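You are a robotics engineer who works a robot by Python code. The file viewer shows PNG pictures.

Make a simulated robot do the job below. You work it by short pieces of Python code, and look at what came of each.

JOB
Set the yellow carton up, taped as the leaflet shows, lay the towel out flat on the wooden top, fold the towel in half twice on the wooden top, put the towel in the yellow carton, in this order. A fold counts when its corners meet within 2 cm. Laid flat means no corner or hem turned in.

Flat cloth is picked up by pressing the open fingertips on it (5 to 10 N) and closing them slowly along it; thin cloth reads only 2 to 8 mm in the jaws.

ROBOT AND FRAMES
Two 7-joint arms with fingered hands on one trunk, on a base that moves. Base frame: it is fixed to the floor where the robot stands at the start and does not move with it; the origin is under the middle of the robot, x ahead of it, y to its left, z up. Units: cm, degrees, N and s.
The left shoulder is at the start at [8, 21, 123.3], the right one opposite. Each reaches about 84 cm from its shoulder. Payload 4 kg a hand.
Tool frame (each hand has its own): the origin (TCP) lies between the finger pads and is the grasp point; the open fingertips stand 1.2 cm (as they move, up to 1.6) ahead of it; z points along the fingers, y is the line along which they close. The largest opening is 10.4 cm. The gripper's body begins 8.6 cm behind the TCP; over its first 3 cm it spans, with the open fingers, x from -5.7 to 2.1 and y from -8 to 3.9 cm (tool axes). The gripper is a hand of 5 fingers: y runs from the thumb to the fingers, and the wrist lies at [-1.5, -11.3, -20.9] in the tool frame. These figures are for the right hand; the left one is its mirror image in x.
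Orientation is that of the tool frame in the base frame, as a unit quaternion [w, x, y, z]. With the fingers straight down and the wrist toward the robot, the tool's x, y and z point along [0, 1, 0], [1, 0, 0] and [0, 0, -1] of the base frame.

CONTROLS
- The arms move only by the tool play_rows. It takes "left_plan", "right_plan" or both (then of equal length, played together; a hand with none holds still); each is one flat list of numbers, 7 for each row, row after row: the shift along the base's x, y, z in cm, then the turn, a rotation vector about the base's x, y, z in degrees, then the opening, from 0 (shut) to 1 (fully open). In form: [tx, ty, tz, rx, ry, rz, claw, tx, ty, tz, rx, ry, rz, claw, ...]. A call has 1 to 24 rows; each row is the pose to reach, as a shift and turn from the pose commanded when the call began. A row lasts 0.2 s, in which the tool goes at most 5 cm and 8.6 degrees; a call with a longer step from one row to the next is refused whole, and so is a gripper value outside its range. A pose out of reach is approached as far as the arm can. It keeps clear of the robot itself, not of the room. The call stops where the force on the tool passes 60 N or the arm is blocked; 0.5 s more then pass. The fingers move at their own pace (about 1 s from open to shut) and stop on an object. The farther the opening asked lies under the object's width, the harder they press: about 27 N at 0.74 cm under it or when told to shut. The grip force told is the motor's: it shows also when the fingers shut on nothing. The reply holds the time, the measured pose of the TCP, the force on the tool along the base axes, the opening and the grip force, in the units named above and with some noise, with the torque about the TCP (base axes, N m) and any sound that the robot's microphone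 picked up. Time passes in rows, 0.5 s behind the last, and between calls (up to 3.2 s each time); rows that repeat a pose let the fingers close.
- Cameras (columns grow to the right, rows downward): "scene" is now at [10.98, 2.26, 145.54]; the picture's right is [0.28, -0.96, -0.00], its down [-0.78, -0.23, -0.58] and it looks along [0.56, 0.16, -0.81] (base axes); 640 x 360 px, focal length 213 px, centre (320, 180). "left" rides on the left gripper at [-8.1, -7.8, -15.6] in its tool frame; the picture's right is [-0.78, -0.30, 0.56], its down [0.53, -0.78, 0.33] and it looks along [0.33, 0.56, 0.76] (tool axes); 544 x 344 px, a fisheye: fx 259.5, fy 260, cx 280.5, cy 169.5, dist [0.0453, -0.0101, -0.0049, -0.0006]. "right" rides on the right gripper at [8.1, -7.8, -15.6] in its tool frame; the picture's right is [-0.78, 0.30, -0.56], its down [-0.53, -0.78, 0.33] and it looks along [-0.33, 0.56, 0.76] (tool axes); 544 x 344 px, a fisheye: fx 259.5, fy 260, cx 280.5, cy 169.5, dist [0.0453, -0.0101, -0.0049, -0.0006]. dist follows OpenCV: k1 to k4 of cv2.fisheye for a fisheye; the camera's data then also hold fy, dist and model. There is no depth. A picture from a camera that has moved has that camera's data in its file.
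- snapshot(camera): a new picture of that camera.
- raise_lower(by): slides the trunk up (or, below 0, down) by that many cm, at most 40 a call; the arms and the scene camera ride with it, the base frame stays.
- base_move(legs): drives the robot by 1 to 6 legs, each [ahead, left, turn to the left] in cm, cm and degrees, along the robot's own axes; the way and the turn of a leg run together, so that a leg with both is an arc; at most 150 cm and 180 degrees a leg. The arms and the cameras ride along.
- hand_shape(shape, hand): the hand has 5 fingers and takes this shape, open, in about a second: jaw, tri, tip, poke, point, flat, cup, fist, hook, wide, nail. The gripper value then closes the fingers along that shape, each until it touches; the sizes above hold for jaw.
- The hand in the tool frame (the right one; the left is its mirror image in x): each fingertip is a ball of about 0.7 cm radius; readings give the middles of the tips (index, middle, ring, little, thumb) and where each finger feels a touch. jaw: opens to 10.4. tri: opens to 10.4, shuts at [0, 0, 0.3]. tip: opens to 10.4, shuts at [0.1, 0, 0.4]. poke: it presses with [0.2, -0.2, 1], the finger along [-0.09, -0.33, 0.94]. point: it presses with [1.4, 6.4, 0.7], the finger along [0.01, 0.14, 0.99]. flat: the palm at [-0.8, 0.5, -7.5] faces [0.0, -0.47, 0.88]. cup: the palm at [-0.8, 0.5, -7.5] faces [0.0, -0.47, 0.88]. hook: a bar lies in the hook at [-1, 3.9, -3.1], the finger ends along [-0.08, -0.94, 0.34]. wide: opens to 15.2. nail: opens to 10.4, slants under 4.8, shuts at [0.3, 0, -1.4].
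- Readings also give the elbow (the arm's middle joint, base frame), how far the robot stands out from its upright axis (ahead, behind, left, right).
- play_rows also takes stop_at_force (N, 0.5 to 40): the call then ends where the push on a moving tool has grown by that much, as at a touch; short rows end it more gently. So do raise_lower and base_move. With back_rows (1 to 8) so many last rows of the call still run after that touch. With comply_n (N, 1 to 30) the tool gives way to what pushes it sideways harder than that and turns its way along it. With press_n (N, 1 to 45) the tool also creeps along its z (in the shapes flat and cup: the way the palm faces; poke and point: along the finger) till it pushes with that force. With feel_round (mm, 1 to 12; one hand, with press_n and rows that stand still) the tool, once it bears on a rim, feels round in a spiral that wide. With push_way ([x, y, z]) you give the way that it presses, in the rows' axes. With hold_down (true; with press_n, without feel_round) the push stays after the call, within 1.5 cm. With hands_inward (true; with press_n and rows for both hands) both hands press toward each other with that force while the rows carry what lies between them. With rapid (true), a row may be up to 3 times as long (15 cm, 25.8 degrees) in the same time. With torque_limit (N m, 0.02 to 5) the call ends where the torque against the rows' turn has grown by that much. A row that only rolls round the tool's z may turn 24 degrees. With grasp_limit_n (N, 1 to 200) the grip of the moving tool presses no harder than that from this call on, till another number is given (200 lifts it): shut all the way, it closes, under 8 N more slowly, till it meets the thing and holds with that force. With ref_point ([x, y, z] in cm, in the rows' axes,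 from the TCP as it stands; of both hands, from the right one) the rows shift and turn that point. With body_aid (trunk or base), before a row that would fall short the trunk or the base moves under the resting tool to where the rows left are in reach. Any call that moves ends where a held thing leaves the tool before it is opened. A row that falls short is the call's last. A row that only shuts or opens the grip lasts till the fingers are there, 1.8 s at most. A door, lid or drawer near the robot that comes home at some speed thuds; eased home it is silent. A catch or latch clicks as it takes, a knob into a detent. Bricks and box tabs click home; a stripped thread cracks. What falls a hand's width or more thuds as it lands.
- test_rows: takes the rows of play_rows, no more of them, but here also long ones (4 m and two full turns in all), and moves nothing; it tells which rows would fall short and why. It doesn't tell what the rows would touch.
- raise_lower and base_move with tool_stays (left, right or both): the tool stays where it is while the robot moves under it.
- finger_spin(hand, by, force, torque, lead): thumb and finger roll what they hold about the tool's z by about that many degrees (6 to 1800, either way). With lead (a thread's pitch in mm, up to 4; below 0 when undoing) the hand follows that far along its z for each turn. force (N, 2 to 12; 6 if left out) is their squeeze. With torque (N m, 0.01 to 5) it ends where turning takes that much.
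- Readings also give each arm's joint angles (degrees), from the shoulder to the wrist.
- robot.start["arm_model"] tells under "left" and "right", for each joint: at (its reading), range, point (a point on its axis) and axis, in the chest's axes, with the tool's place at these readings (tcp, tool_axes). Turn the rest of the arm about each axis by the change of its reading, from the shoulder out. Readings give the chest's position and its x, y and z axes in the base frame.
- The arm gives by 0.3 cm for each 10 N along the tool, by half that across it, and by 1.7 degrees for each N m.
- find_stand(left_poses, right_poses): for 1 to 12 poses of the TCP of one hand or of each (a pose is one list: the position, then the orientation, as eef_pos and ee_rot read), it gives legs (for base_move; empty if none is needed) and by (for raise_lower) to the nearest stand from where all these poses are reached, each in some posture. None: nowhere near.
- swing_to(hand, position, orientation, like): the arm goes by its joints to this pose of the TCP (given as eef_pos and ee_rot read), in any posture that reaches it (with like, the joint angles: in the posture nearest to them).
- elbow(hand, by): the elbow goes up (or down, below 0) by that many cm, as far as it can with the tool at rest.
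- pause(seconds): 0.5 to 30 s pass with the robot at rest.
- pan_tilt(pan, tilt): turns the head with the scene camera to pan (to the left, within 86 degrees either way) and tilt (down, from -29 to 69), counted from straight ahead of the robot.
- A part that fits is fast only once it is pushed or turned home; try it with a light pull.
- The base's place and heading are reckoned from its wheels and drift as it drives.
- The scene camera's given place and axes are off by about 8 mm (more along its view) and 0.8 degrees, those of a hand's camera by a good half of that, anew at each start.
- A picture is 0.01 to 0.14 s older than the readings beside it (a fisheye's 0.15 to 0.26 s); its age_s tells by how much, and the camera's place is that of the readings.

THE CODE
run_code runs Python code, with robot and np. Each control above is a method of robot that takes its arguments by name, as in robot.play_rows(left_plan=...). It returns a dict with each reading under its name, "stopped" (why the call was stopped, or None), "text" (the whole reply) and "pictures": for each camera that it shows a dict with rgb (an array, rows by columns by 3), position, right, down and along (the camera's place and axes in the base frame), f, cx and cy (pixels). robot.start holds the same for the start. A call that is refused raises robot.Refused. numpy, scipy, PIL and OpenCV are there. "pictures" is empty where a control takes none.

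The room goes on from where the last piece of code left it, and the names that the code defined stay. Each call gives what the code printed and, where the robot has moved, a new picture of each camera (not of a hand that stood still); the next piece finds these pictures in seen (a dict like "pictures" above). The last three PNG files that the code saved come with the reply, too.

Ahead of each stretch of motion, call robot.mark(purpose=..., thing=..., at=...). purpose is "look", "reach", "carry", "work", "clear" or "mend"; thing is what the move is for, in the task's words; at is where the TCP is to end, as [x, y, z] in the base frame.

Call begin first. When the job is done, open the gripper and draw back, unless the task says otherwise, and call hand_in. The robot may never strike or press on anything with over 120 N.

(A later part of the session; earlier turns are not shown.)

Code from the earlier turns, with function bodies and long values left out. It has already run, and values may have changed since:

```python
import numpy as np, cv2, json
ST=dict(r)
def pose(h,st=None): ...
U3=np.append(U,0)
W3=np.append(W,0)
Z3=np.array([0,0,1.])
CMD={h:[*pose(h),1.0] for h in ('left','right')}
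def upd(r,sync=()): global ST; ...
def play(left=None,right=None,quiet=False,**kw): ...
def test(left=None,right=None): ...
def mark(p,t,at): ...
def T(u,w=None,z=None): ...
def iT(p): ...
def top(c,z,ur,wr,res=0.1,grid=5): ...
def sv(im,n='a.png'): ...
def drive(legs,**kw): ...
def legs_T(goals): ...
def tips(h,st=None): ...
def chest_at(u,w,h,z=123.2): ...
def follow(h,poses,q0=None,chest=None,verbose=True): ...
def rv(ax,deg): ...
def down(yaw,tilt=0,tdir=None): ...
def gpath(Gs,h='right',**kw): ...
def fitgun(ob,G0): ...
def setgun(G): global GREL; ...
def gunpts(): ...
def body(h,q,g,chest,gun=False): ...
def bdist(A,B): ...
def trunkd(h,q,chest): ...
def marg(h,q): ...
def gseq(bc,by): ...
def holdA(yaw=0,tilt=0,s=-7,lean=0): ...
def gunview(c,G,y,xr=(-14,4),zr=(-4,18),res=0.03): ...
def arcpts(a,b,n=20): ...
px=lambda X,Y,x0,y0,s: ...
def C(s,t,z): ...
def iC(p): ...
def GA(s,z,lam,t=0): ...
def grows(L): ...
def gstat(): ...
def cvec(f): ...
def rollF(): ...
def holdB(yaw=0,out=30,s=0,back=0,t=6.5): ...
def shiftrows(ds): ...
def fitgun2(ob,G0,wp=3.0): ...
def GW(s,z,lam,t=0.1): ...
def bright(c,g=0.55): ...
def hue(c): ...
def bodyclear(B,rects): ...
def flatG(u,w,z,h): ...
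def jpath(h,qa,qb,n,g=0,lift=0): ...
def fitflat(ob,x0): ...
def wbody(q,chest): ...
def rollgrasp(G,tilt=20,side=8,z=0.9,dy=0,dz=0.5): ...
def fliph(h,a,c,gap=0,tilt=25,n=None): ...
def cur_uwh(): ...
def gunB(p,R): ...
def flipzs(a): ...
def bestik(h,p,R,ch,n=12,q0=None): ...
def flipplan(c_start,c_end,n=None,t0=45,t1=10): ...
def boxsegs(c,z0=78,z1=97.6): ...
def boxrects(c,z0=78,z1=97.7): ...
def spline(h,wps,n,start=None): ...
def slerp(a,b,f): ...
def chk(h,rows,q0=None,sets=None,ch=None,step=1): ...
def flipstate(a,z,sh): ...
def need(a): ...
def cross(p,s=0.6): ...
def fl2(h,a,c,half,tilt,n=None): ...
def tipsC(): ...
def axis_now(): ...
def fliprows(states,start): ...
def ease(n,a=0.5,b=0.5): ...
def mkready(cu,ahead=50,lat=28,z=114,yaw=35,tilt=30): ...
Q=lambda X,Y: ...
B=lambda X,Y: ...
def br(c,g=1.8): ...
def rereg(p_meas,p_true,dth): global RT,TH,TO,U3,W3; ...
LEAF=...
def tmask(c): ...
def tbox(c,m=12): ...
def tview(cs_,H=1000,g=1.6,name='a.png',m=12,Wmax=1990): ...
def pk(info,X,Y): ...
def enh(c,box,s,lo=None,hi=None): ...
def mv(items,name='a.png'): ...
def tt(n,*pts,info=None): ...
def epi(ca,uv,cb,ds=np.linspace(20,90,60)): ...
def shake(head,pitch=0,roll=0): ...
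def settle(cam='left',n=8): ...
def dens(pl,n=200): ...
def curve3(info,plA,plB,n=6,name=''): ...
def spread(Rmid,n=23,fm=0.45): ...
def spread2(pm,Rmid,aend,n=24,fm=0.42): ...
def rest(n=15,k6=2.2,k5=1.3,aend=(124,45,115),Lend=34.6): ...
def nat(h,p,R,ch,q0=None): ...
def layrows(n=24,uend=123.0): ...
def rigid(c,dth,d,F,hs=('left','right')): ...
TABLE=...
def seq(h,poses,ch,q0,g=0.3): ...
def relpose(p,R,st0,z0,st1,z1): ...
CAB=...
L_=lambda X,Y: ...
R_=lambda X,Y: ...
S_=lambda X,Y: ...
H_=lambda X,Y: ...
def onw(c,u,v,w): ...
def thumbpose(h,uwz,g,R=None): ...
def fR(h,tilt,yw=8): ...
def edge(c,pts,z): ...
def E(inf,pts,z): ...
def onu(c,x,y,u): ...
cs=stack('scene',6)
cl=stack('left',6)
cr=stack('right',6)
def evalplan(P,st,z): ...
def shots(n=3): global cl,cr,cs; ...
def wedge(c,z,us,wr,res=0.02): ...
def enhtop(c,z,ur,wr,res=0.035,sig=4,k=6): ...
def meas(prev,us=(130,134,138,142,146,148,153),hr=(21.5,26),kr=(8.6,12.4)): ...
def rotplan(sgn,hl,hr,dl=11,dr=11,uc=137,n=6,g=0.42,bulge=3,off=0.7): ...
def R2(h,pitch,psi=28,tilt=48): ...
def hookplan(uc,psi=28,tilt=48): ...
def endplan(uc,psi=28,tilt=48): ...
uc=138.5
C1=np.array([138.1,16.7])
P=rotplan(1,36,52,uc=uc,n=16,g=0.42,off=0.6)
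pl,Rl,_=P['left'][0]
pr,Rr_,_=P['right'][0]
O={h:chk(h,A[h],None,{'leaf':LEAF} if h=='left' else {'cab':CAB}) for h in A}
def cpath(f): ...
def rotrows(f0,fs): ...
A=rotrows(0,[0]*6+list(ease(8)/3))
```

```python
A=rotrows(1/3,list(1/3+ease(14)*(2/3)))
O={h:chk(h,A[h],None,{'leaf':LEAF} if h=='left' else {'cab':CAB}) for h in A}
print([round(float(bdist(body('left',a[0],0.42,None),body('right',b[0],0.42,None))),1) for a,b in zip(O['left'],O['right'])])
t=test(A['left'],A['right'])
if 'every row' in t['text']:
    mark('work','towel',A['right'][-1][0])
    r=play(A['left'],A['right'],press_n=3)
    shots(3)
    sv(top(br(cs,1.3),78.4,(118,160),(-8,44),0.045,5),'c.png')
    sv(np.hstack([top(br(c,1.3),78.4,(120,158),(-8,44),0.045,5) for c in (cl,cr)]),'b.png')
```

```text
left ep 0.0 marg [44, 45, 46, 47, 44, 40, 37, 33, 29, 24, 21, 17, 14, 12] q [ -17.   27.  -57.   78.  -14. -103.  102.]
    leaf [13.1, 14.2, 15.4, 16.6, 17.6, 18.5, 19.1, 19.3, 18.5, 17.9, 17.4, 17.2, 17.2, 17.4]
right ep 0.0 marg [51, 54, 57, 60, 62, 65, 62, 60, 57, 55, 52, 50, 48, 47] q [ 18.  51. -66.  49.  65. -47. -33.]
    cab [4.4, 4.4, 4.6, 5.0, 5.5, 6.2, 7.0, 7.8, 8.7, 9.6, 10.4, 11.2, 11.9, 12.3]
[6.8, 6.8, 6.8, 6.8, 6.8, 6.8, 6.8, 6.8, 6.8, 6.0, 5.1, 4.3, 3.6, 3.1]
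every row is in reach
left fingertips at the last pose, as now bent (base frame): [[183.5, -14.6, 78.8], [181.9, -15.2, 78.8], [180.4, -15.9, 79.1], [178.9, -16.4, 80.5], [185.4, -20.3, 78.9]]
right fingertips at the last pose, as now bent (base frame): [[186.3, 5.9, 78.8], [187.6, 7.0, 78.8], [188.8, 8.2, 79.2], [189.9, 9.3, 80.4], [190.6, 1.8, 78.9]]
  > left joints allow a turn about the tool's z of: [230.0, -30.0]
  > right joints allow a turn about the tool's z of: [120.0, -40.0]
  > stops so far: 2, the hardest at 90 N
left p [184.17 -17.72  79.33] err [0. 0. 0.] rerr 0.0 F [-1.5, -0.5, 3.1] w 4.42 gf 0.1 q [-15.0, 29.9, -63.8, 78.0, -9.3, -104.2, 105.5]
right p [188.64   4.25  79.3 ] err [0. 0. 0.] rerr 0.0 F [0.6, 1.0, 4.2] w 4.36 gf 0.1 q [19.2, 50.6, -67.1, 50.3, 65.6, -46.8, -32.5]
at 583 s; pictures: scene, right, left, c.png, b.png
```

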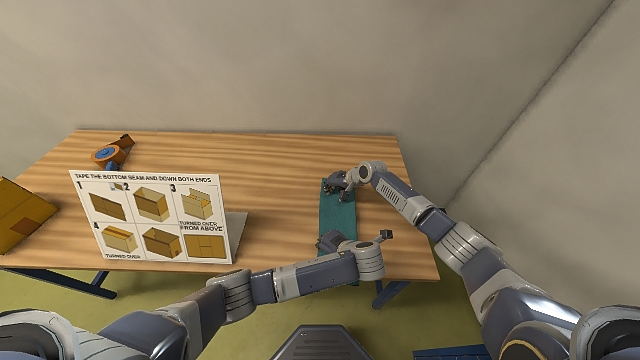

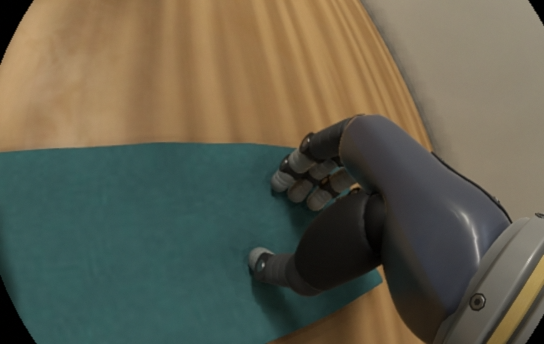

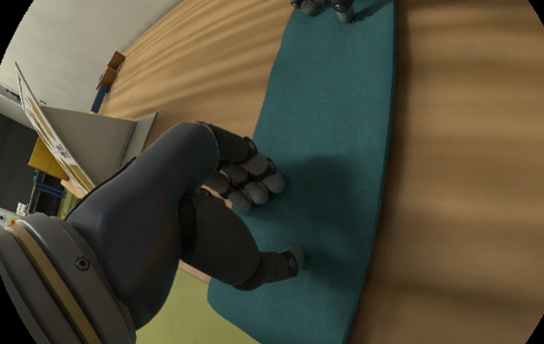

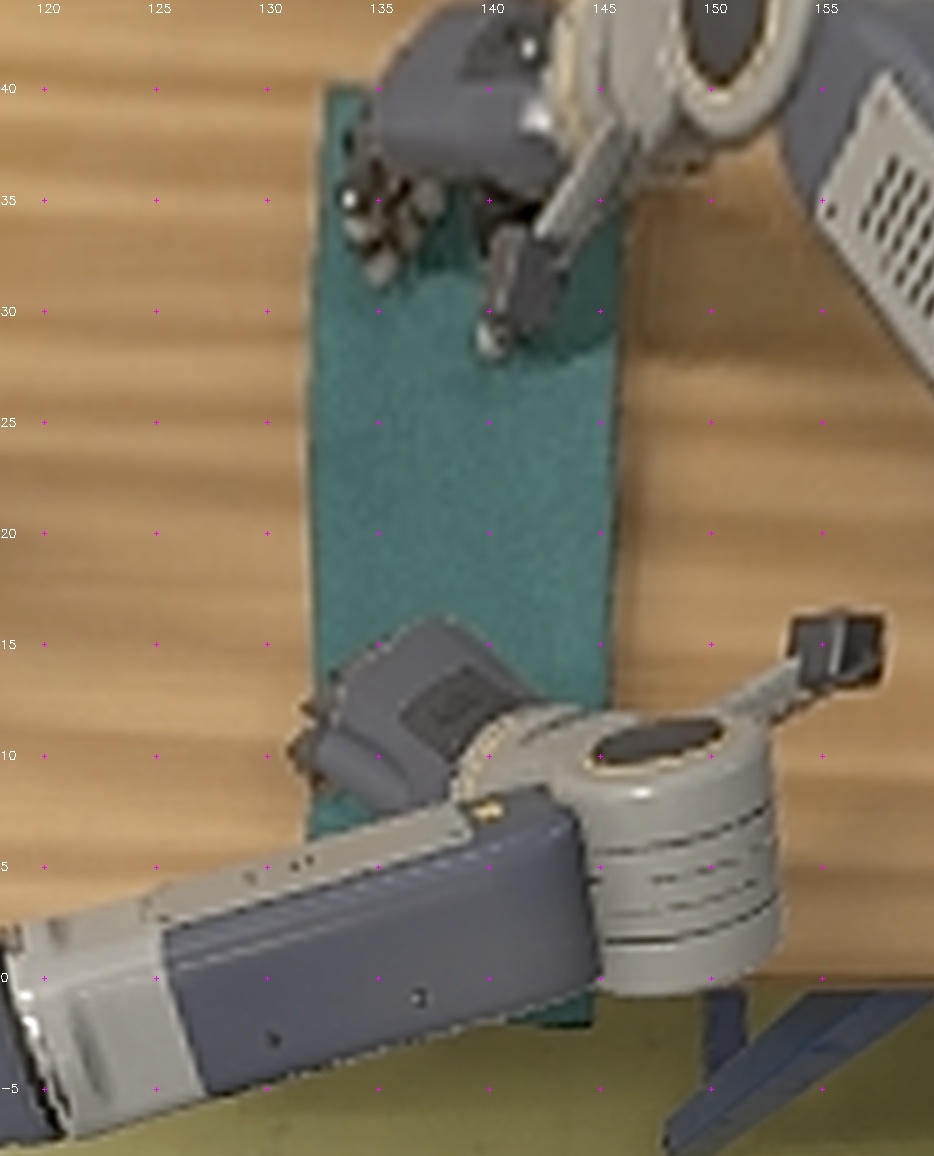

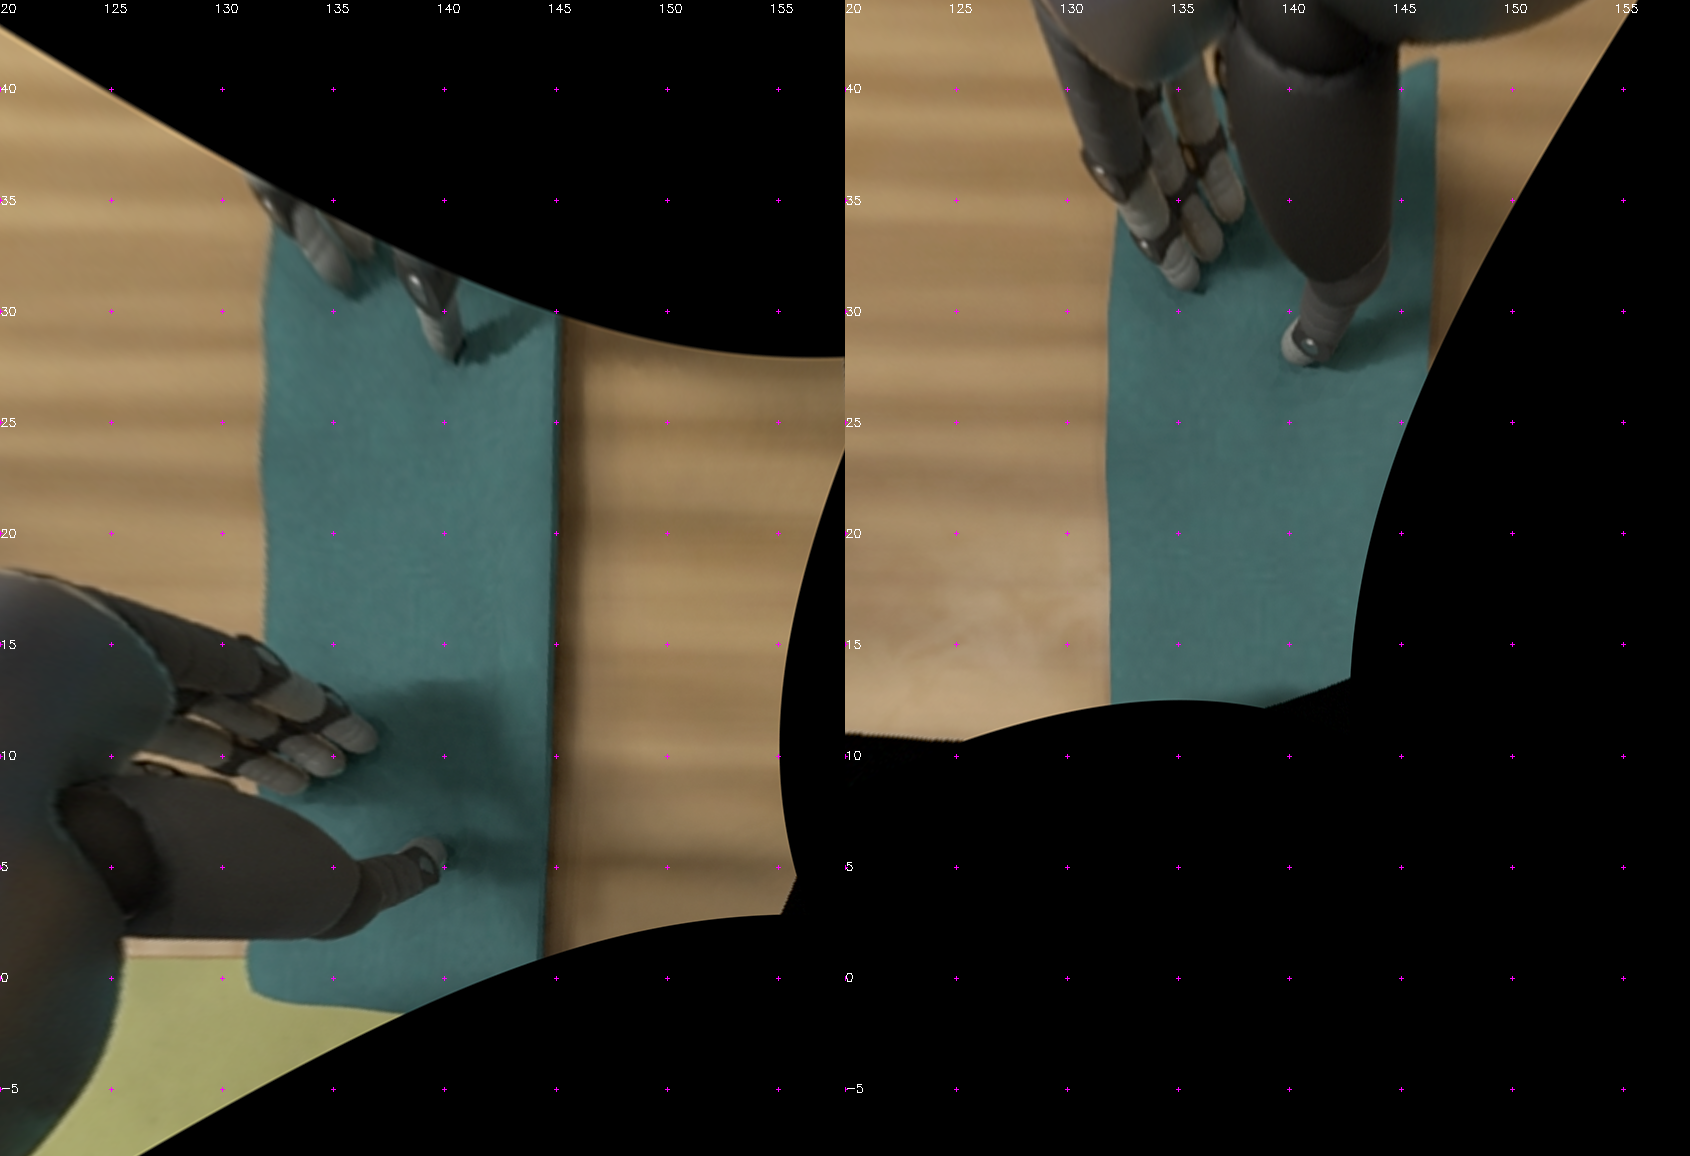

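```python
cu=cur_uwh(); z0=ST['chest position'][2]; print(cu,z0)
UT={'left':133.7,'right':142.3}
def prehook(psi,tilt):
    return {h:thumbpose(h,(UT[h]+sg*0.6,-5.0,75.5),0.46,R2(h,0,psi,tilt)) for h,sg in(('left',-1),('right',1))}
def fullsim(st,z,psi,tilt,verbose=False):
    # hover pose in the air at the present stand = pose above the pre-hook at the hook stand
    H={}; 
    for h,sg in(('left',-1),('right',1)):
        p,R=relpose(T(UT[h]+sg*3,-7,88+z-z0),R2(h,15,psi,tilt),st,z,cu,z0); H[h]=(p,R,0.46)
    ch=chest_at(*st,z=z); out=''; O={}; O1={}; B={}; rows={}
    for h,sg in(('left',-1),('right',1)):
        O1[h]=follow(h,[(CMD[h][0]+Z3*3,CMD[h][1]),H[h][:2]],verbose=False); R=R2(h,0,psi,tilt); u=UT[h]
        rows[h]=[prehook(psi,tilt)[h],thumbpose(h,(u,-0.5,78.2),0.46,R),(T(u,1,80),R,0),(T(u,5,85),R2(h,8,psi,tilt),0),(T(u,9,89),R2(h,18,psi,tilt),0),(T(u,13,92),R2(h,26,psi,tilt),0)]
        O[h]=follow(h,[r_[:2] for r_ in rows[h]],O1[h][-1][0],ch,verbose=False)
        B[h]=[body(h,x[0],r_[2],ch) for x,r_ in zip(O[h],rows[h])]
        out+=' %s ep %.1f marg %d q6 %s tr %.0f elb %s'%(h[0],max(x[1] for x in O[h]),min(marg(h,x[0]) for x in O[h]),[int(x[0][5]) for x in O[h][:3]],min(trunkd(h,x[0],ch) for x in O[h]),iT(O[h][0][3][3]).round(0))
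    out+=' cab %.1f arms %.1f tab %.1f'%(min(bodyclear(b,CAB) for b in B['right']),min(bdist(a,b) for a,b in zip(B['left'],B['right'])),min(bodyclear(B[h][0],TABLE) for h in B))
    return out,H
for st in((131,-55,0),(131,-50,0),(134,-50,0),(128,-52,0)):
  for z in(z0,116):
    for psi,tilt in((30,46),(30,38)):
        print(st,round(z),psi,tilt,fullsim(st,z,psi,tilt)[0])
```

```text
[134.66 -31.6    2.  ] 123.85
(131, -55, 0) 124 30 46  l ep 8.7 marg 0 q6 [19, 30, 32] tr -9 elb [113. -50.  94.] r ep 0.0 marg 18 q6 [34, 28, 29] tr 14 elb [172. -39. 102.] cab -0.2 arms 1.5 tab 1.5
(131, -55, 0) 124 30 38  l ep 0.0 marg 50 q6 [2, -3, -1] tr 2 elb [108. -47.  94.] r ep 0.0 marg 23 q6 [20, 13, 15] tr 15 elb [172. -40. 102.] cab -0.3 arms 0.9 tab 0.7
(131, -55, 0) 116 30 46  l ep 0.0 marg 29 q6 [0, -8, -5] tr 2 elb [106. -48.  86.] r ep 0.0 marg 22 q6 [20, 12, 15] tr 14 elb [174. -43.  96.] cab -4.6 arms 1.5 tab 1.5
(131, -55, 0) 116 30 38  l ep 0.0 marg 47 q6 [-15, -19, -17] tr 6 elb [102. -44.  87.] r ep 0.0 marg 22 q6 [-6, -15, -14] tr 13 elb [168. -48.  90.] cab 1.2 arms 0.9 tab 0.7
(131, -50, 0) 124 30 46  l ep 0.0 marg 23 q6 [-35, -27, -28] tr 6 elb [ 98. -35.  97.] r ep 0.0 marg 12 q6 [28, 21, 23] tr 9 elb [170. -43. 100.] cab -0.8 arms 1.5 tab 1.5
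(131, -50, 0) 124 30 38  l ep 0.0 marg 26 q6 [-15, -11, -7] tr 4 elb [101. -41.  95.] r ep 0.0 marg 12 q6 [10, 5, 7] tr 10 elb [168. -45.  99.] cab -0.5 arms 0.9 tab 0.6
(131, -50, 0) 116 30 46  l ep 0.0 marg 21 q6 [-31, -24, -22] tr 7 elb [ 95. -36.  91.] r ep 0.0 marg 10 q6 [13, 5, 8] tr 9 elb [171. -46.  93.] cab -2.3 arms 1.5 tab 1.5
(131, -50, 0) 116 30 38  l ep 0.0 marg 28 q6 [-25, -26, -24] tr 6 elb [ 97. -38.  89.] r ep 0.0 marg 9 q6 [-2, -8, -6] tr 10 elb [170. -46.  92.] cab -4.2 arms 0.9 tab 0.7
(134, -50, 0) 124 30 46  l ep 0.0 marg 17 q6 [-35, -27, -29] tr 8 elb [ 98. -36.  99.] r ep 0.0 marg 12 q6 [23, 16, 19] tr 9 elb [170. -44.  98.] cab -1.9 arms 1.5 tab 1.4
(134, -50, 0) 124 30 38  l ep 0.0 marg 21 q6 [-14, -10, -7] tr 6 elb [102. -41.  96.] r ep 0.0 marg 11 q6 [8, 2, 4] tr 10 elb [169. -45.  97.] cab -1.8 arms 0.9 tab 0.7
(134, -50, 0) 116 30 46  l ep 0.0 marg 17 q6 [-29, -22, -20] tr 8 elb [ 96. -37.  92.] r ep 0.0 marg 10 q6 [11, 2, 6] tr 9 elb [172. -46.  92.] cab -3.4 arms 1.5 tab 1.5
(134, -50, 0) 116 30 38  l ep 0.0 marg 23 q6 [-22, -24, -22] tr 8 elb [ 98. -39.  90.] r ep 0.0 marg 10 q6 [-5, -11, -9] tr 10 elb [171. -46.  91.] cab -5.5 arms 0.9 tab 0.7
(128, -52, 0) 124 30 46  l ep 0.0 marg 39 q6 [-28, -22, -24] tr 5 elb [ 99. -39.  96.] r ep 0.0 marg 10 q6 [38, 31, 32] tr 12 elb [171. -38. 104.] cab 1.5 arms 1.5 tab 1.5
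(128, -52, 0) 124 30 38  l ep 8.6 marg 0 q6 [3, 15, 17] tr -8 elb [109. -47.  94.] r ep 0.0 marg 14 q6 [24, 17, 19] tr 13 elb [171. -39. 104.] cab 1.5 arms 0.9 tab 0.6
(128, -52, 0) 116 30 46  l ep 0.0 marg 35 q6 [-22, -18, -14] tr 5 elb [ 97. -40.  88.] r ep 0.0 marg 13 q6 [27, 19, 21] tr 12 elb [173. -41.  99.] cab -4.1 arms 1.5 tab 1.5
(128, -52, 0) 116 30 38  l ep 0.0 marg 45 q6 [-20, -24, -22] tr 4 elb [100. -41.  87.] r ep 0.0 marg 18 q6 [2, -9, -4] tr 13 elb [170. -45.  95.] cab -1.1 arms 0.9 tab 0.6
at 583 s; pictures: none, as the robot has not moved
```

```python
for st in((124,-50,0),(124,-46,0),(121,-48,0),(122,-48,-10),(126,-48,8),(118,-46,-15)):
  for z in(z0,):
    for psi,tilt in((30,50),(30,44)):
        print(st,round(z),psi,tilt,fullsim(st,z,psi,tilt)[0])
for st in((126,-57,0),(129,-57,0),(123,-55,0)):
  for z in(108,):
    for psi,tilt in((30,46),(30,40)):
        print(st,round(z),psi,tilt,fullsim(st,z,psi,tilt)[0])
```

```text
(124, -50, 0) 124 30 50  l ep 0.0 marg 39 q6 [-43, -37, -37] tr 4 elb [ 96. -33.  96.] r ep 0.3 marg 0 q6 [-38, -37, -40] tr 10 elb [159. -48.  98.] cab 5.0 arms 1.8 tab 1.7
(124, -50, 0) 124 30 44  l ep 0.0 marg 51 q6 [-29, -25, -23] tr 2 elb [ 97. -37.  95.] r ep 0.0 marg 0 q6 [-28, -29, -32] tr 12 elb [160. -48.  98.] cab 5.5 arms 1.4 tab 1.3
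(124, -46, 0) 124 30 50  l ep 0.0 marg 27 q6 [-53, -46, -46] tr 3 elb [ 95. -27.  97.] r ep 1.5 marg 0 q6 [-41, -32, -35] tr 11 elb [161. -45.  99.] cab 5.4 arms 1.9 tab 1.1
(124, -46, 0) 124 30 44  l ep 0.0 marg 30 q6 [-44, -36, -35] tr 3 elb [ 95. -29.  96.] r ep 1.0 marg 0 q6 [-29, -23, -25] tr 10 elb [163. -45. 101.] cab 3.8 arms 1.4 tab 0.9
(121, -48, 0) 124 30 50  l ep 0.0 marg 44 q6 [-47, -41, -41] tr 3 elb [ 95. -31.  96.] r ep 0.7 marg 0 q6 [-43, -37, -40] tr 12 elb [158. -47.  99.] cab 6.8 arms 1.8 tab 1.4
(121, -48, 0) 124 30 44  l ep 0.0 marg 55 q6 [-36, -31, -30] tr 1 elb [ 96. -34.  95.] r ep 0.3 marg 0 q6 [-32, -31, -33] tr 12 elb [159. -47. 100.] cab 7.2 arms 1.4 tab 1.1
(122, -48, -10) 124 30 50  l ep 0.0 marg 24 q6 [-58, -51, -50] tr 4 elb [ 95. -25.  98.] r ep 0.0 marg 23 q6 [-66, -50, -50] tr -3 elb [139. -45.  94.] cab 7.9 arms 1.8 tab 1.8
(122, -48, -10) 124 30 44  l ep 0.0 marg 26 q6 [-50, -42, -41] tr 4 elb [ 94. -26.  97.] r ep 0.0 marg 4 q6 [-34, -31, -34] tr 11 elb [154. -50.  96.] cab 7.4 arms 1.4 tab 1.3
(126, -48, 8) 124 30 50  l ep 0.0 marg 37 q6 [-40, -34, -35] tr 3 elb [ 97. -35.  96.] r ep 0.0 marg 0 q6 [43, 37, 39] tr 8 elb [168. -41. 104.] cab 3.2 arms 1.8 tab 1.8
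(126, -48, 8) 124 30 44  l ep 0.0 marg 47 q6 [-24, -21, -20] tr 1 elb [ 99. -39.  95.] r ep 0.0 marg 0 q6 [36, 29, 32] tr 8 elb [169. -39. 105.] cab 3.4 arms 1.4 tab 1.3
(118, -46, -15) 124 30 50  l ep 0.0 marg 27 q6 [-65, -58, -57] tr 3 elb [ 95. -21.  97.] r ep 0.0 marg 25 q6 [-67, -52, -53] tr 1 elb [138. -45.  94.] cab 10.8 arms 1.8 tab 1.8
(118, -46, -15) 124 30 44  l ep 0.0 marg 29 q6 [-58, -51, -50] tr 3 elb [ 94. -22.  97.] r ep 0.0 marg 23 q6 [-64, -47, -49] tr -0 elb [138. -45.  94.] cab 11.2 arms 1.4 tab 1.3
(126, -57, 0) 108 30 46  l ep 0.0 marg 42 q6 [-24, -26, -24] tr 8 elb [ 97. -40.  80.] r ep 0.0 marg 25 q6 [-45, -30, -32] tr 3 elb [148. -51.  78.] cab 4.7 arms 1.5 tab 1.5
(126, -57, 0) 108 30 40  l ep 0.0 marg 44 q6 [-31, -32, -30] tr 9 elb [ 97. -38.  81.] r ep 0.0 marg 28 q6 [-43, -34, -35] tr 6 elb [151. -50.  78.] cab 4.9 arms 1.1 tab 0.9
(129, -57, 0) 108 30 46  l ep 0.0 marg 38 q6 [-21, -23, -21] tr 9 elb [ 98. -41.  81.] r ep 0.0 marg 28 q6 [-43, -26, -28] tr 1 elb [149. -51.  78.] cab 3.4 arms 1.5 tab 1.5
(129, -57, 0) 108 30 40  l ep 0.0 marg 44 q6 [-28, -29, -28] tr 10 elb [ 99. -40.  81.] r ep 0.0 marg 30 q6 [-40, -31, -32] tr 6 elb [154. -50.  78.] cab 3.3 arms 1.1 tab 0.9
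(123, -55, 0) 108 30 46  l ep 0.0 marg 46 q6 [-30, -31, -29] tr 7 elb [ 95. -37.  81.] r ep 0.0 marg 25 q6 [-56, -41, -43] tr 1 elb [143. -49.  78.] cab 7.2 arms 1.5 tab 1.5
(123, -55, 0) 108 30 40  l ep 0.0 marg 46 q6 [-36, -36, -35] tr 8 elb [ 96. -35.  81.] r ep 0.0 marg 24 q6 [-54, -41, -43] tr 3 elb [145. -49.  78.] cab 6.8 arms 1.1 tab 0.9
at 583 s; pictures: none, as the robot has not moved
```

```python
for st in((123,-53,-6),(121,-52,-10),(124,-54,-10),(122,-55,0),(119,-53,-5)):
  for z in(116,120):
    for psi,tilt in((30,47),):
        print(st,round(z),psi,tilt,fullsim(st,z,psi,tilt)[0])
for st in((133,-35,0),(131,-35,-6),(135,-34,6),(130,-35,-10)):
  for z in(116,120): print('end',st,z,evalplan(endplan(138.5,30,47),st,z)[0])
```

```text
(123, -53, -6) 116 30 47  l ep 0.0 marg 43 q6 [-30, -26, -23] tr 5 elb [ 95. -37.  88.] r ep 0.0 marg 20 q6 [-56, -34, -37] tr -2 elb [141. -49.  86.] cab 5.1 arms 1.6 tab 1.5
(123, -53, -6) 120 30 47  l ep 0.0 marg 46 q6 [-31, -26, -24] tr 5 elb [ 96. -37.  92.] r ep 0.0 marg 23 q6 [-54, -36, -39] tr 0 elb [143. -49.  90.] cab 5.6 arms 1.6 tab 1.5
(121, -52, -10) 116 30 47  l ep 0.0 marg 37 q6 [-40, -34, -32] tr 5 elb [ 93. -32.  89.] r ep 0.0 marg 20 q6 [-53, -35, -38] tr 2 elb [142. -50.  86.] cab 5.9 arms 1.6 tab 1.5
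(121, -52, -10) 120 30 47  l ep 0.0 marg 39 q6 [-40, -33, -32] tr 5 elb [ 94. -32.  92.] r ep 0.0 marg 25 q6 [-51, -37, -39] tr 3 elb [144. -50.  90.] cab 6.7 arms 1.6 tab 1.5
(124, -54, -10) 116 30 47  l ep 0.0 marg 34 q6 [-34, -28, -25] tr 7 elb [ 94. -35.  89.] r ep 0.0 marg 29 q6 [-42, -28, -31] tr 5 elb [148. -52.  86.] cab 3.3 arms 1.6 tab 1.5
(124, -54, -10) 120 30 47  l ep 0.0 marg 36 q6 [-34, -27, -26] tr 7 elb [ 95. -35.  93.] r ep 0.0 marg 36 q6 [-41, -30, -33] tr 5 elb [149. -51.  90.] cab 4.5 arms 1.6 tab 1.5
(122, -55, 0) 116 30 47  l ep 0.0 marg 50 q6 [-23, -23, -21] tr 4 elb [ 97. -40.  87.] r ep 0.0 marg 18 q6 [-57, -40, -42] tr -0 elb [141. -49.  86.] cab 7.7 arms 1.6 tab 1.6
(122, -55, 0) 120 30 47  l ep 0.0 marg 51 q6 [-27, -24, -24] tr 5 elb [ 97. -38.  92.] r ep 0.0 marg 22 q6 [-55, -41, -43] tr 1 elb [142. -49.  90.] cab 8.8 arms 1.6 tab 1.5
(119, -53, -5) 116 30 47  l ep 0.0 marg 58 q6 [-32, -31, -29] tr 4 elb [ 94. -36.  87.] r ep 0.0 marg 19 q6 [-57, -42, -44] tr 2 elb [140. -49.  86.] cab 9.1 arms 1.6 tab 1.5
(119, -53, -5) 120 30 47  l ep 0.0 marg 58 q6 [-35, -31, -30] tr 4 elb [ 95. -35.  92.] r ep 0.0 marg 24 q6 [-56, -43, -45] tr 3 elb [142. -49.  90.] cab 10.3 arms 1.6 tab 1.5
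end (133, -35, 0) 116  l ep 0.0 marg 20 q6min 47 r ep 0.0 marg 24 q6min 53 leaf 4.3 cab -0.6 arms 5.6
end (133, -35, 0) 120  l ep 0.0 marg 9 q6min 41 r ep 0.0 marg 16 q6min 49 leaf 5.0 cab 0.2 arms 5.6
end (131, -35, -6) 116  l ep 0.0 marg 31 q6min 47 r ep 0.0 marg 5 q6min 53 leaf 3.0 cab 0.1 arms 5.6
end (131, -35, -6) 120  l ep 0.0 marg 24 q6min 42 r ep 0.4 marg 0 q6min 48 leaf 4.0 cab 1.0 arms 5.6
end (135, -34, 6) 116  l ep 0.0 marg 11 q6min 47 r ep 0.0 marg 40 q6min 54 leaf 5.3 cab -0.5 arms 5.6
end (135, -34, 6) 120  l ep 0.2 marg 0 q6min 41 r ep 0.0 marg 34 q6min 50 leaf 5.7 cab 0.0 arms 5.6
end (130, -35, -10) 116  l ep 0.0 marg 37 q6min 48 r ep 0.6 marg 0 q6min 51 leaf 2.3 cab 0.6 arms 5.6
end (130, -35, -10) 120  l ep 0.0 marg 31 q6min 42 r ep 1.2 marg 0 q6min 47 leaf 3.3 cab 1.6 arms 5.6
at 583 s; pictures: none, as the robot has not moved
```

```python
st2=(122,-53,-8); z2=120
A=rigid((138.5,18.9),1.2,(0,-0.65),[0.3,0.7,1])
psi,tilt=30,47
H={}
for h,sg in(('left',-1),('right',1)):
    p,R=relpose(T(UT[h]+sg*3,-7,85),R2(h,15,psi,tilt),st2,z2,cu,z0); H[h]=(p,R,0.46); print(h,iT(p))
B={}
sl,sr=A['left'][-1],A['right'][-1]
B['left']=spline('left',[(sl[0]+Z3*2.5,sl[1],0.42),(sl[0]+Z3*7-U3*2+W3*2,slerp(sl[1],H['left'][1],0.35),0.44),H['left']],14,start=sl)
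B['right']=spline('right',[(sr[0]+Z3*2.5,sr[1],0.42),(sr[0]+Z3*8+U3*8-W3*2,slerp(sr[1],H['right'][1],0.25),0.44),H['right']],14,start=sr)
O={h:chk(h,B[h],None,{'leaf':LEAF,'tab':TABLE} if h=='left' else {'cab':CAB,'tab':TABLE}) for h in B}
print([round(float(bdist(body('left',a[0],0.42,None),body('right',b[0],0.42,None))),1) for a,b in zip(O['left'],O['right'])])
t=test(A['left']+B['left'],A['right']+B['right'])
```

```text
left [135.24  15.21  88.85]
right [149.62  17.75  88.85]
left max step 2.4 7.0
right max step 2.5 4.2
left ep 0.0 marg [7, 4, 5, 9, 17, 26, 38, 42, 42, 41, 41, 42, 43, 43] q [ 12. -10. -39. 104. -12. -25.  13.]
    leaf [16.5, 16.3, 16.3, 16.7, 18.0, 20.3, 23.9, 23.6, 23.3, 23.2, 22.7, 22.1, 21.5, 20.8]
    tab [1.8, 4.2, 5.6, 6.3, 6.5, 6.7, 6.8, 7.0, 7.2, 7.3, 7.6, 7.8, 7.9, 8.0]
right ep 0.0 marg [51, 55, 59, 60, 60, 59, 59, 54, 48, 42, 36, 29, 25, 26] q [ 81.   0. -58.  97.  66. -67. -65.]
    cab [12.0, 11.6, 10.2, 8.1, 5.6, 3.1, 0.8, -0.7, -0.3, 1.3, 4.0, 7.6, 9.8, 10.3]
    tab [1.4, 3.5, 5.1, 6.3, 7.1, 7.7, 8.1, 8.3, 8.4, 8.4, 8.3, 8.2, 8.1, 8.0]
[2.5, 2.5, 4.0, 6.3, 9.0, 9.4, 9.8, 10.2, 10.5, 10.7, 10.8, 10.7, 10.0, 9.7]
every row is in reach
left fingertips at the last pose, as now bent (base frame): [[184.6, -7.5, 90.1], [183.2, -6.6, 89.8], [181.8, -5.9, 89.9], [179.9, -5.5, 91.0], [181.9, -11.7, 86.8]]
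right fingertips at the last pose, as now bent (base frame): [[196.0, -8.2, 90.1], [197.5, -7.4, 89.9], [199.1, -6.7, 90.0], [200.8, -6.4, 91.0], [198.4, -12.5, 86.9]]
at 583 s; pictures: scene
```

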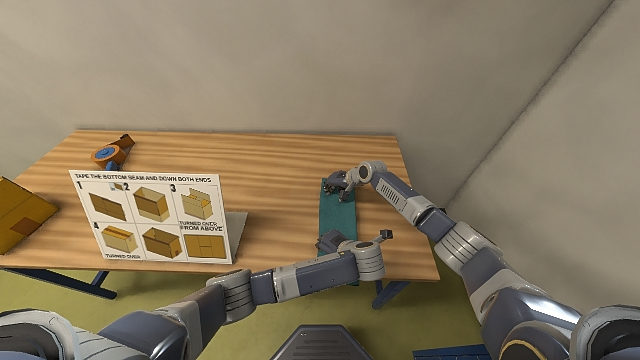

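```python
def sim2(Hl,Hr,st,z,verbose=True):
    B={}
    B['left']=spline('left',[(sl[0]+Z3*2.5,sl[1],0.42),(sl[0]+Z3*7-U3*2+W3*2.5,slerp(sl[1],Hl[1],0.35),0.44),Hl],13,start=sl)
    B['right']=spline('right',[(sr[0]+Z3*2.5,sr[1],0.42),(sr[0]+Z3*8+U3*4,slerp(sr[1],Hr[1],0.45),0.44),Hr],13,start=sr)
    O={h:chk(h,B[h],None,{'leaf':LEAF} if h=='left' else {'cab':CAB}) for h in B}
    print([round(float(bdist(body('left',a[0],0.42,None),body('right',b[0],0.42,None))),1) for a,b in zip(O['left'],O['right'])])
    ch=chest_at(*st,z=z); O2={}
    for h in B:
        p,R=relpose(B[h][-1][0],B[h][-1][1],cu,z0,st,z); print(iT(p))
        ph=prehook(psi,tilt)[h]
        rows=spline(h,[(ph[0]+Z3*4-W3*1.5,slerp(R,ph[1],0.8),0.46),ph],8,start=(p,R,0.46))+[thumbpose(h,(UT[h],-0.5,78.2),0.46,ph[1])]
        O2[h]=chk(h,rows,O[h][-1][0],{'tab':TABLE,'cab':CAB} if h=='right' else {'tab':TABLE},ch); print('   q6',[int(x[0][5]) for x in O2[h]],'trunk',[int(trunkd(h,x[0],ch)) for x in O2[h]])
    return B
B=sim2((T(134,15,89),R2('left',20,psi,tilt),0.46),(T(148,20,89),R2('right',20,22,tilt),0.46),st2,z2)
```

```text
left max step 2.7 8.3
right max step 2.2 5.5
left ep 0.0 marg [7, 4, 7, 14, 24, 37, 41, 40, 39, 39, 40, 41, 42] q [ 20.  -8. -37. 105.  24. -37. -21.]
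    leaf [16.4, 16.2, 16.2, 16.9, 19.0, 22.6, 23.2, 22.6, 21.7, 20.9, 19.1, 17.3, 16.4]
right ep 0.0 marg [51, 55, 59, 63, 67, 69, 66, 61, 55, 47, 36, 27, 30] q [ 77.  -9. -62. 105.  39. -52. -44.]
    cab [11.9, 11.7, 10.7, 9.0, 6.9, 4.6, 2.6, 1.6, 2.5, 4.7, 9.0, 15.2, 15.8]
[2.4, 2.3, 3.6, 5.6, 6.0, 6.2, 6.4, 6.9, 7.7, 8.1, 8.2, 8.9, 9.4]
[129.44  -7.    85.15]
left max step 1.9 4.1
left ep 0.0 marg [44, 46, 50, 54, 56, 53, 46, 43, 17] q [  90.  -17. -102.   73.  -62.    9.   44.]
    tab [8.0, 7.9, 7.6, 6.9, 5.8, 4.1, 2.4, 1.5, 0.1]
   q6 [-33, -25, -18, -11, -4, 2, 8, 11, 8] trunk [0, -1, -1, -2, -3, -5, -6, -6, -6]
[144.1   -4.5   85.15]
right max step 2.0 4.6
right ep 0.0 marg [33, 35, 38, 39, 41, 42, 44, 45, 53] q [  54.   11.  -53.   72.  103.  -41. -100.]
    tab [7.7, 7.9, 7.8, 7.3, 6.2, 4.4, 2.5, 1.5, 0.1]
    cab [18.9, 18.4, 17.9, 17.3, 16.7, 16.1, 15.5, 15.3, 15.9]
   q6 [-49, -50, -51, -52, -53, -53, -52, -51, -40] trunk [-2, -3, -3, -3, -2, 0, 1, 2, 6]
at 583 s; pictures: none, as the robot has not moved
```

```python
B=sim2((T(131,14,87.5),down(58,8,238),0.46),(T(146,21,89),R2('right',20,22,tilt),0.46),st2,z2)
B=sim2((T(131,14,87.5),down(50,0,238),0.46),(T(145,22,88),down(105,22,285),0.46),(123,-52,-10),z2)
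```

```text
left max step 2.7 8.4
right max step 2.2 5.5
left ep 0.0 marg [7, 4, 6, 11, 18, 25, 32, 37, 41, 40, 40, 41, 41] q [ 44.  16. -76. 106.  15. -64.   3.]
    leaf [16.4, 16.2, 15.9, 16.0, 16.6, 17.6, 18.9, 20.1, 20.2, 19.6, 18.5, 17.1, 16.4]
right ep 0.0 marg [51, 55, 59, 63, 67, 69, 67, 62, 57, 50, 42, 34, 33] q [ 74.  -6. -66. 103.  35. -47. -36.]
    cab [11.9, 11.7, 10.6, 8.9, 6.8, 4.6, 2.7, 1.8, 2.5, 4.5, 8.0, 13.5, 16.3]
[2.4, 2.2, 3.2, 4.5, 5.1, 5.1, 5.4, 6.0, 6.1, 5.8, 6.1, 6.8, 7.3]
[126.31  -7.46  83.65]
left max step 2.5 6.0
left ep 0.0 marg [42, 42, 43, 46, 51, 56, 48, 42, 17] q [  90.  -17. -102.   73.  -62.    9.   43.]
    tab [6.7, 7.5, 8.0, 7.9, 7.0, 5.1, 2.8, 1.5, 0.1]
   q6 [-60, -53, -45, -35, -23, -9, 4, 11, 8] trunk [6, 4, 2, 0, -2, -4, -6, -6, -6]
[142.3   -3.17  85.15]
right max step 2.0 4.6
right ep 0.0 marg [36, 37, 39, 40, 41, 42, 44, 46, 54] q [ 53.  11. -53.  72. 102. -41. -99.]
    tab [7.5, 7.7, 7.7, 7.3, 6.2, 4.4, 2.5, 1.5, 0.1]
    cab [20.4, 19.5, 18.5, 17.6, 16.8, 16.1, 15.5, 15.3, 15.9]
   q6 [-45, -47, -49, -51, -53, -53, -52, -51, -40] trunk [0, -2, -3, -2, -2, 0, 1, 2, 6]
left max step 2.8 9.2
right max step 2.1 5.4
left ep 0.0 marg [6, 4, 6, 11, 18, 25, 30, 34, 38, 40, 42, 43, 43] q [ 35.  28. -71. 101.  28. -72.   1.]
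    leaf [16.4, 16.1, 15.8, 15.7, 16.2, 16.9, 17.5, 18.0, 17.8, 17.0, 15.8, 14.6, 14.0]
right ep 0.0 marg [51, 55, 59, 64, 65, 66, 67, 62, 57, 53, 49, 46, 44] q [ 62.   5. -72. 103.   7. -45.  -3.]
    cab [11.9, 11.7, 10.8, 9.3, 7.4, 5.5, 3.7, 2.4, 2.3, 3.7, 5.9, 9.0, 11.3]
[2.2, 2.0, 3.1, 4.3, 4.3, 4.1, 3.7, 3.5, 3.6, 4.2, 4.1, 4.3, 4.5]
[128.9   -6.64  83.65]
left max step 2.5 7.6
left ep 0.0 marg [46, 43, 42, 43, 47, 52, 55, 56, 25] q [  82.   -8. -102.   78.    5.    5.  -13.]
    tab [6.1, 7.0, 7.7, 7.7, 6.9, 5.0, 2.8, 1.5, 0.1]
   q6 [-67, -61, -53, -42, -27, -10, 3, 11, 4] trunk [10, 7, 4, 0, -4, -4, -3, -3, -3]
[144.26  -1.72  84.15]
right max step 2.4 5.5
right ep 0.0 marg [43, 40, 42, 44, 48, 49, 49, 50, 57] q [ 50.  10. -51.  73. 101. -40. -99.]
    tab [6.5, 7.3, 7.8, 7.8, 7.0, 5.1, 2.8, 1.5, 0.1]
    cab [22.8, 21.8, 20.7, 19.6, 18.3, 17.0, 15.8, 15.3, 15.9]
   q6 [-43, -43, -44, -46, -48, -50, -50, -50, -39] trunk [2, -1, -3, -4, -3, -2, 0, 1, 5]
at 583 s; pictures: none, as the robot has not moved
```

```python
mark('work','towel',A['right'][-1][0])
r=play(A['left'],A['right'],press_n=3)
sl,sr=tuple(CMD['left']),tuple(CMD['right'])
Hl=(T(131,14,87.5),down(58,8,238),0.46); Hr=(T(144.5,22,89),down(105,24,285),0.46)
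B={}
B['left']=spline('left',[(sl[0]+Z3*2.5+W3*0.5,sl[1],0.42),(sl[0]+Z3*6.5-U3*2+W3*3,slerp(sl[1],Hl[1],0.35),0.44),Hl],14)
B['right']=spline('right',[(sr[0]+Z3*2.5,sr[1],0.42),(sr[0]+Z3*8+U3*3,slerp(sr[1],Hr[1],0.5),0.44),Hr],14)
O={h:chk(h,B[h],None,{'leaf':LEAF} if h=='left' else {'cab':CAB}) for h in B}
print([round(float(bdist(body('left',a[0],0.42,None),body('right',b[0],0.42,None))),1) for a,b in zip(O['left'],O['right'])])
mark('clear','towel',B['right'][-1][0])
r=play(B['left'],B['right'])
print(iT(ST['left_elbow']),iT(ST['right_elbow']),ST['stands out'])
shots(3)
sv(top(br(cs,1.3),78.4,(118,160),(-8,44),0.045,5),'c.png')
```

```text
> left joints allow a turn about the tool's z of: [230.0, -30.0]
  > right joints allow a turn about the tool's z of: [90.0, -40.0]
  > stops so far: 2, the hardest at 90 N
left p [184.3  -18.21  79.21] err [0. 0. 0.] rerr 0.0 F [0.0, 0.4, 3.3] w 4.46 gf 0.0 q [-16.0, 29.6, -63.4, 78.2, -9.4, -105.0, 107.1]
right p [188.32   3.51  79.34] err [0. 0. 0.] rerr 0.0 F [0.0, 0.3, 3.6] w 4.44 gf 0.1 q [20.0, 49.9, -67.5, 52.0, 64.8, -47.2, -32.4]
left max step 2.6 7.7
right max step 2.0 5.0
left ep 0.0 marg [8, 6, 7, 11, 17, 24, 30, 36, 41, 41, 41, 41, 41, 41] q [ 44.  16. -74. 106.  15. -64.   2.]
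    leaf [16.3, 16.0, 15.8, 15.8, 16.3, 17.2, 18.4, 19.7, 20.4, 20.3, 19.5, 18.4, 17.1, 16.5]
right ep 0.0 marg [52, 55, 59, 63, 65, 67, 68, 65, 61, 56, 52, 48, 44, 43] q [ 61.   2. -70. 104.   6. -44.  -5.]
    cab [11.6, 11.5, 10.9, 9.9, 8.4, 6.8, 5.2, 3.8, 3.0, 3.3, 4.7, 7.0, 10.0, 12.3]
[2.4, 1.8, 2.2, 3.2, 4.2, 3.9, 3.5, 3.2, 3.0, 3.2, 3.9, 3.8, 3.8, 3.9]
  > left joints allow a turn about the tool's z of: [200.0, -90.0]
  > right joints allow a turn about the tool's z of: [120.0, -230.0]
  > stops so far: 2, the hardest at 90 N
left p [178.39 -10.2   87.64] err [-0.16 -0.13  0.14] rerr 0.6 F [-0.1, -0.3, -0.7] w 4.73 gf 0.1 q [47.2, 40.1, -96.2, 106.2, 20.7, -58.0, 28.0]
right p [193.28  -4.85  88.87] err [-0.11  0.1  -0.13] rerr 0.3 F [0.2, 0.2, -1.2] w 4.69 gf 0.0 q [64.8, 3.5, -74.7, 104.2, 6.3, -44.4, -3.1]
[ 97.09 -12.58 101.29] [156.94 -23.75  94.05] [58.0, 27.0, 44.0, 29.6]
at 588 s; pictures: scene, right, left, c.png
```

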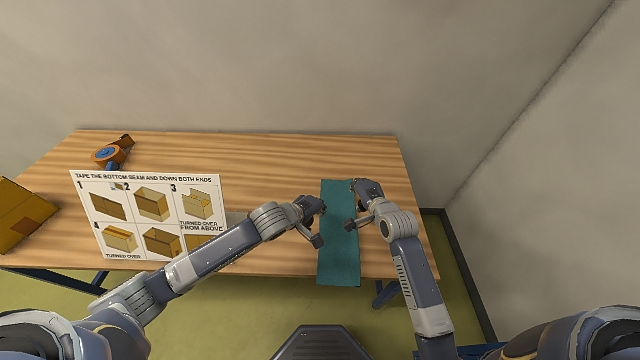

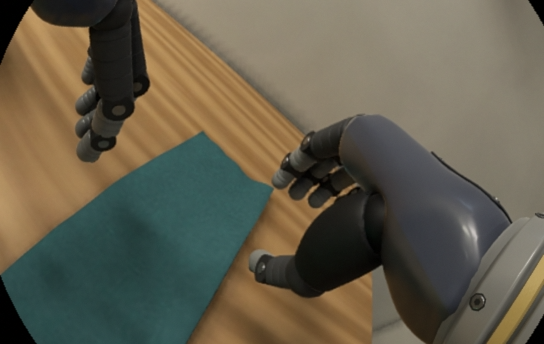

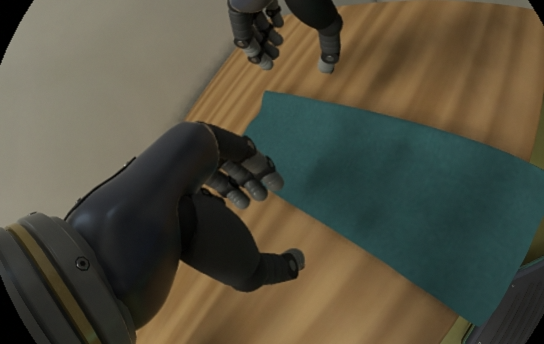

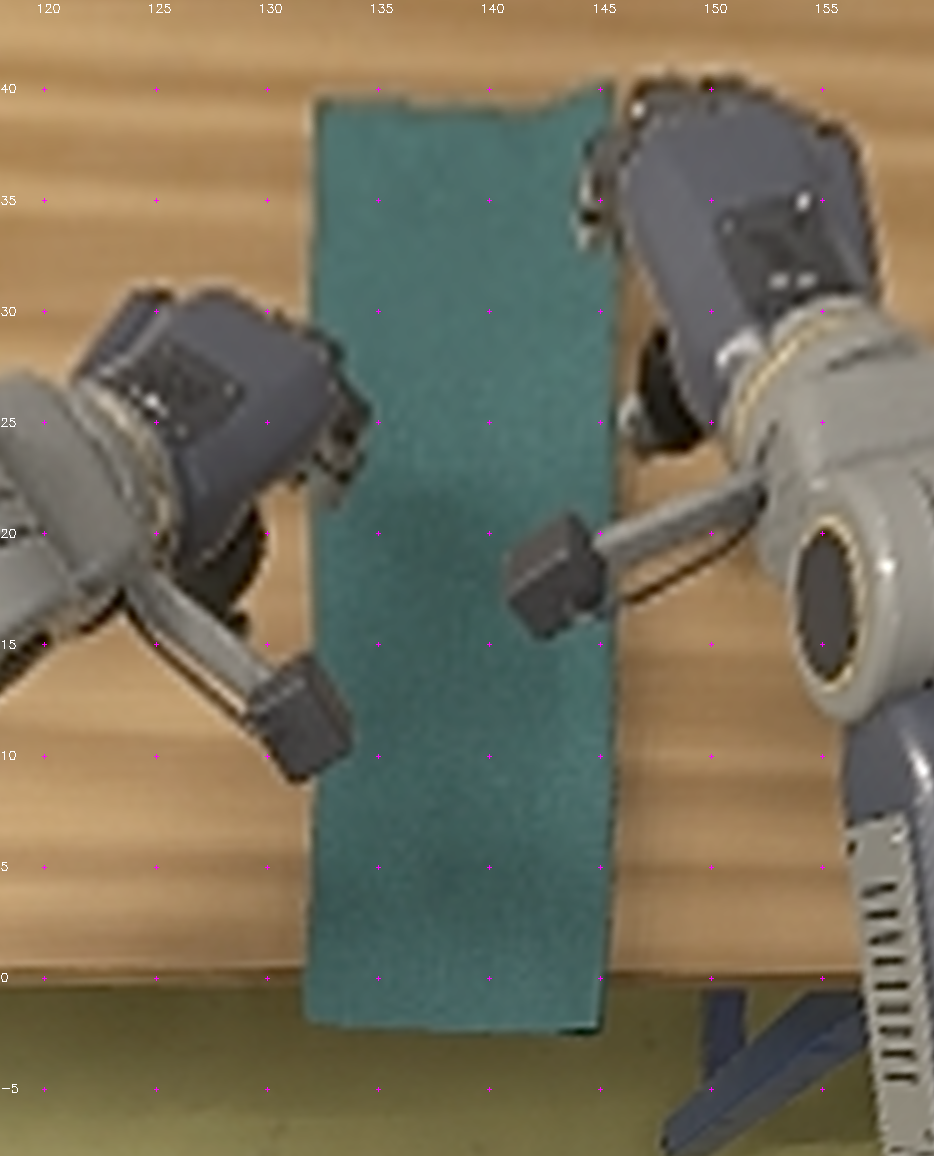

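```python
far_before=(cs,cl,cr)
mark('reach','towel',T(141,-2,85))
r=drive(legs_T([st2]))
r=robot.raise_lower(by=-4); upd(r,('left','right'))
cu=cur_uwh(); z0=ST['chest position'][2]; print(cu,z0,iT(pose('left')[0]),iT(pose('right')[0]))
shots(4)
sv(top(br(cs,1.3),78.2,(100,172),(-10,44),0.05,5),'c.png')
sv(np.hstack([top(br(c,1.3),78.3,(120,158),(-8,20),0.045,5) for c in (cl,cr)]),'b.png')
```

```text
> stops so far: 2, the hardest at 90 N
None [156.25, -73.61, 70.5] [121.93 -52.73   0.  ]
[121.91 -52.76  -7.9 ] 120.03 [126.31  -7.33  83.63] [140.81  -1.7   84.77]
at 591 s; pictures: scene, right, left, c.png, b.png
```

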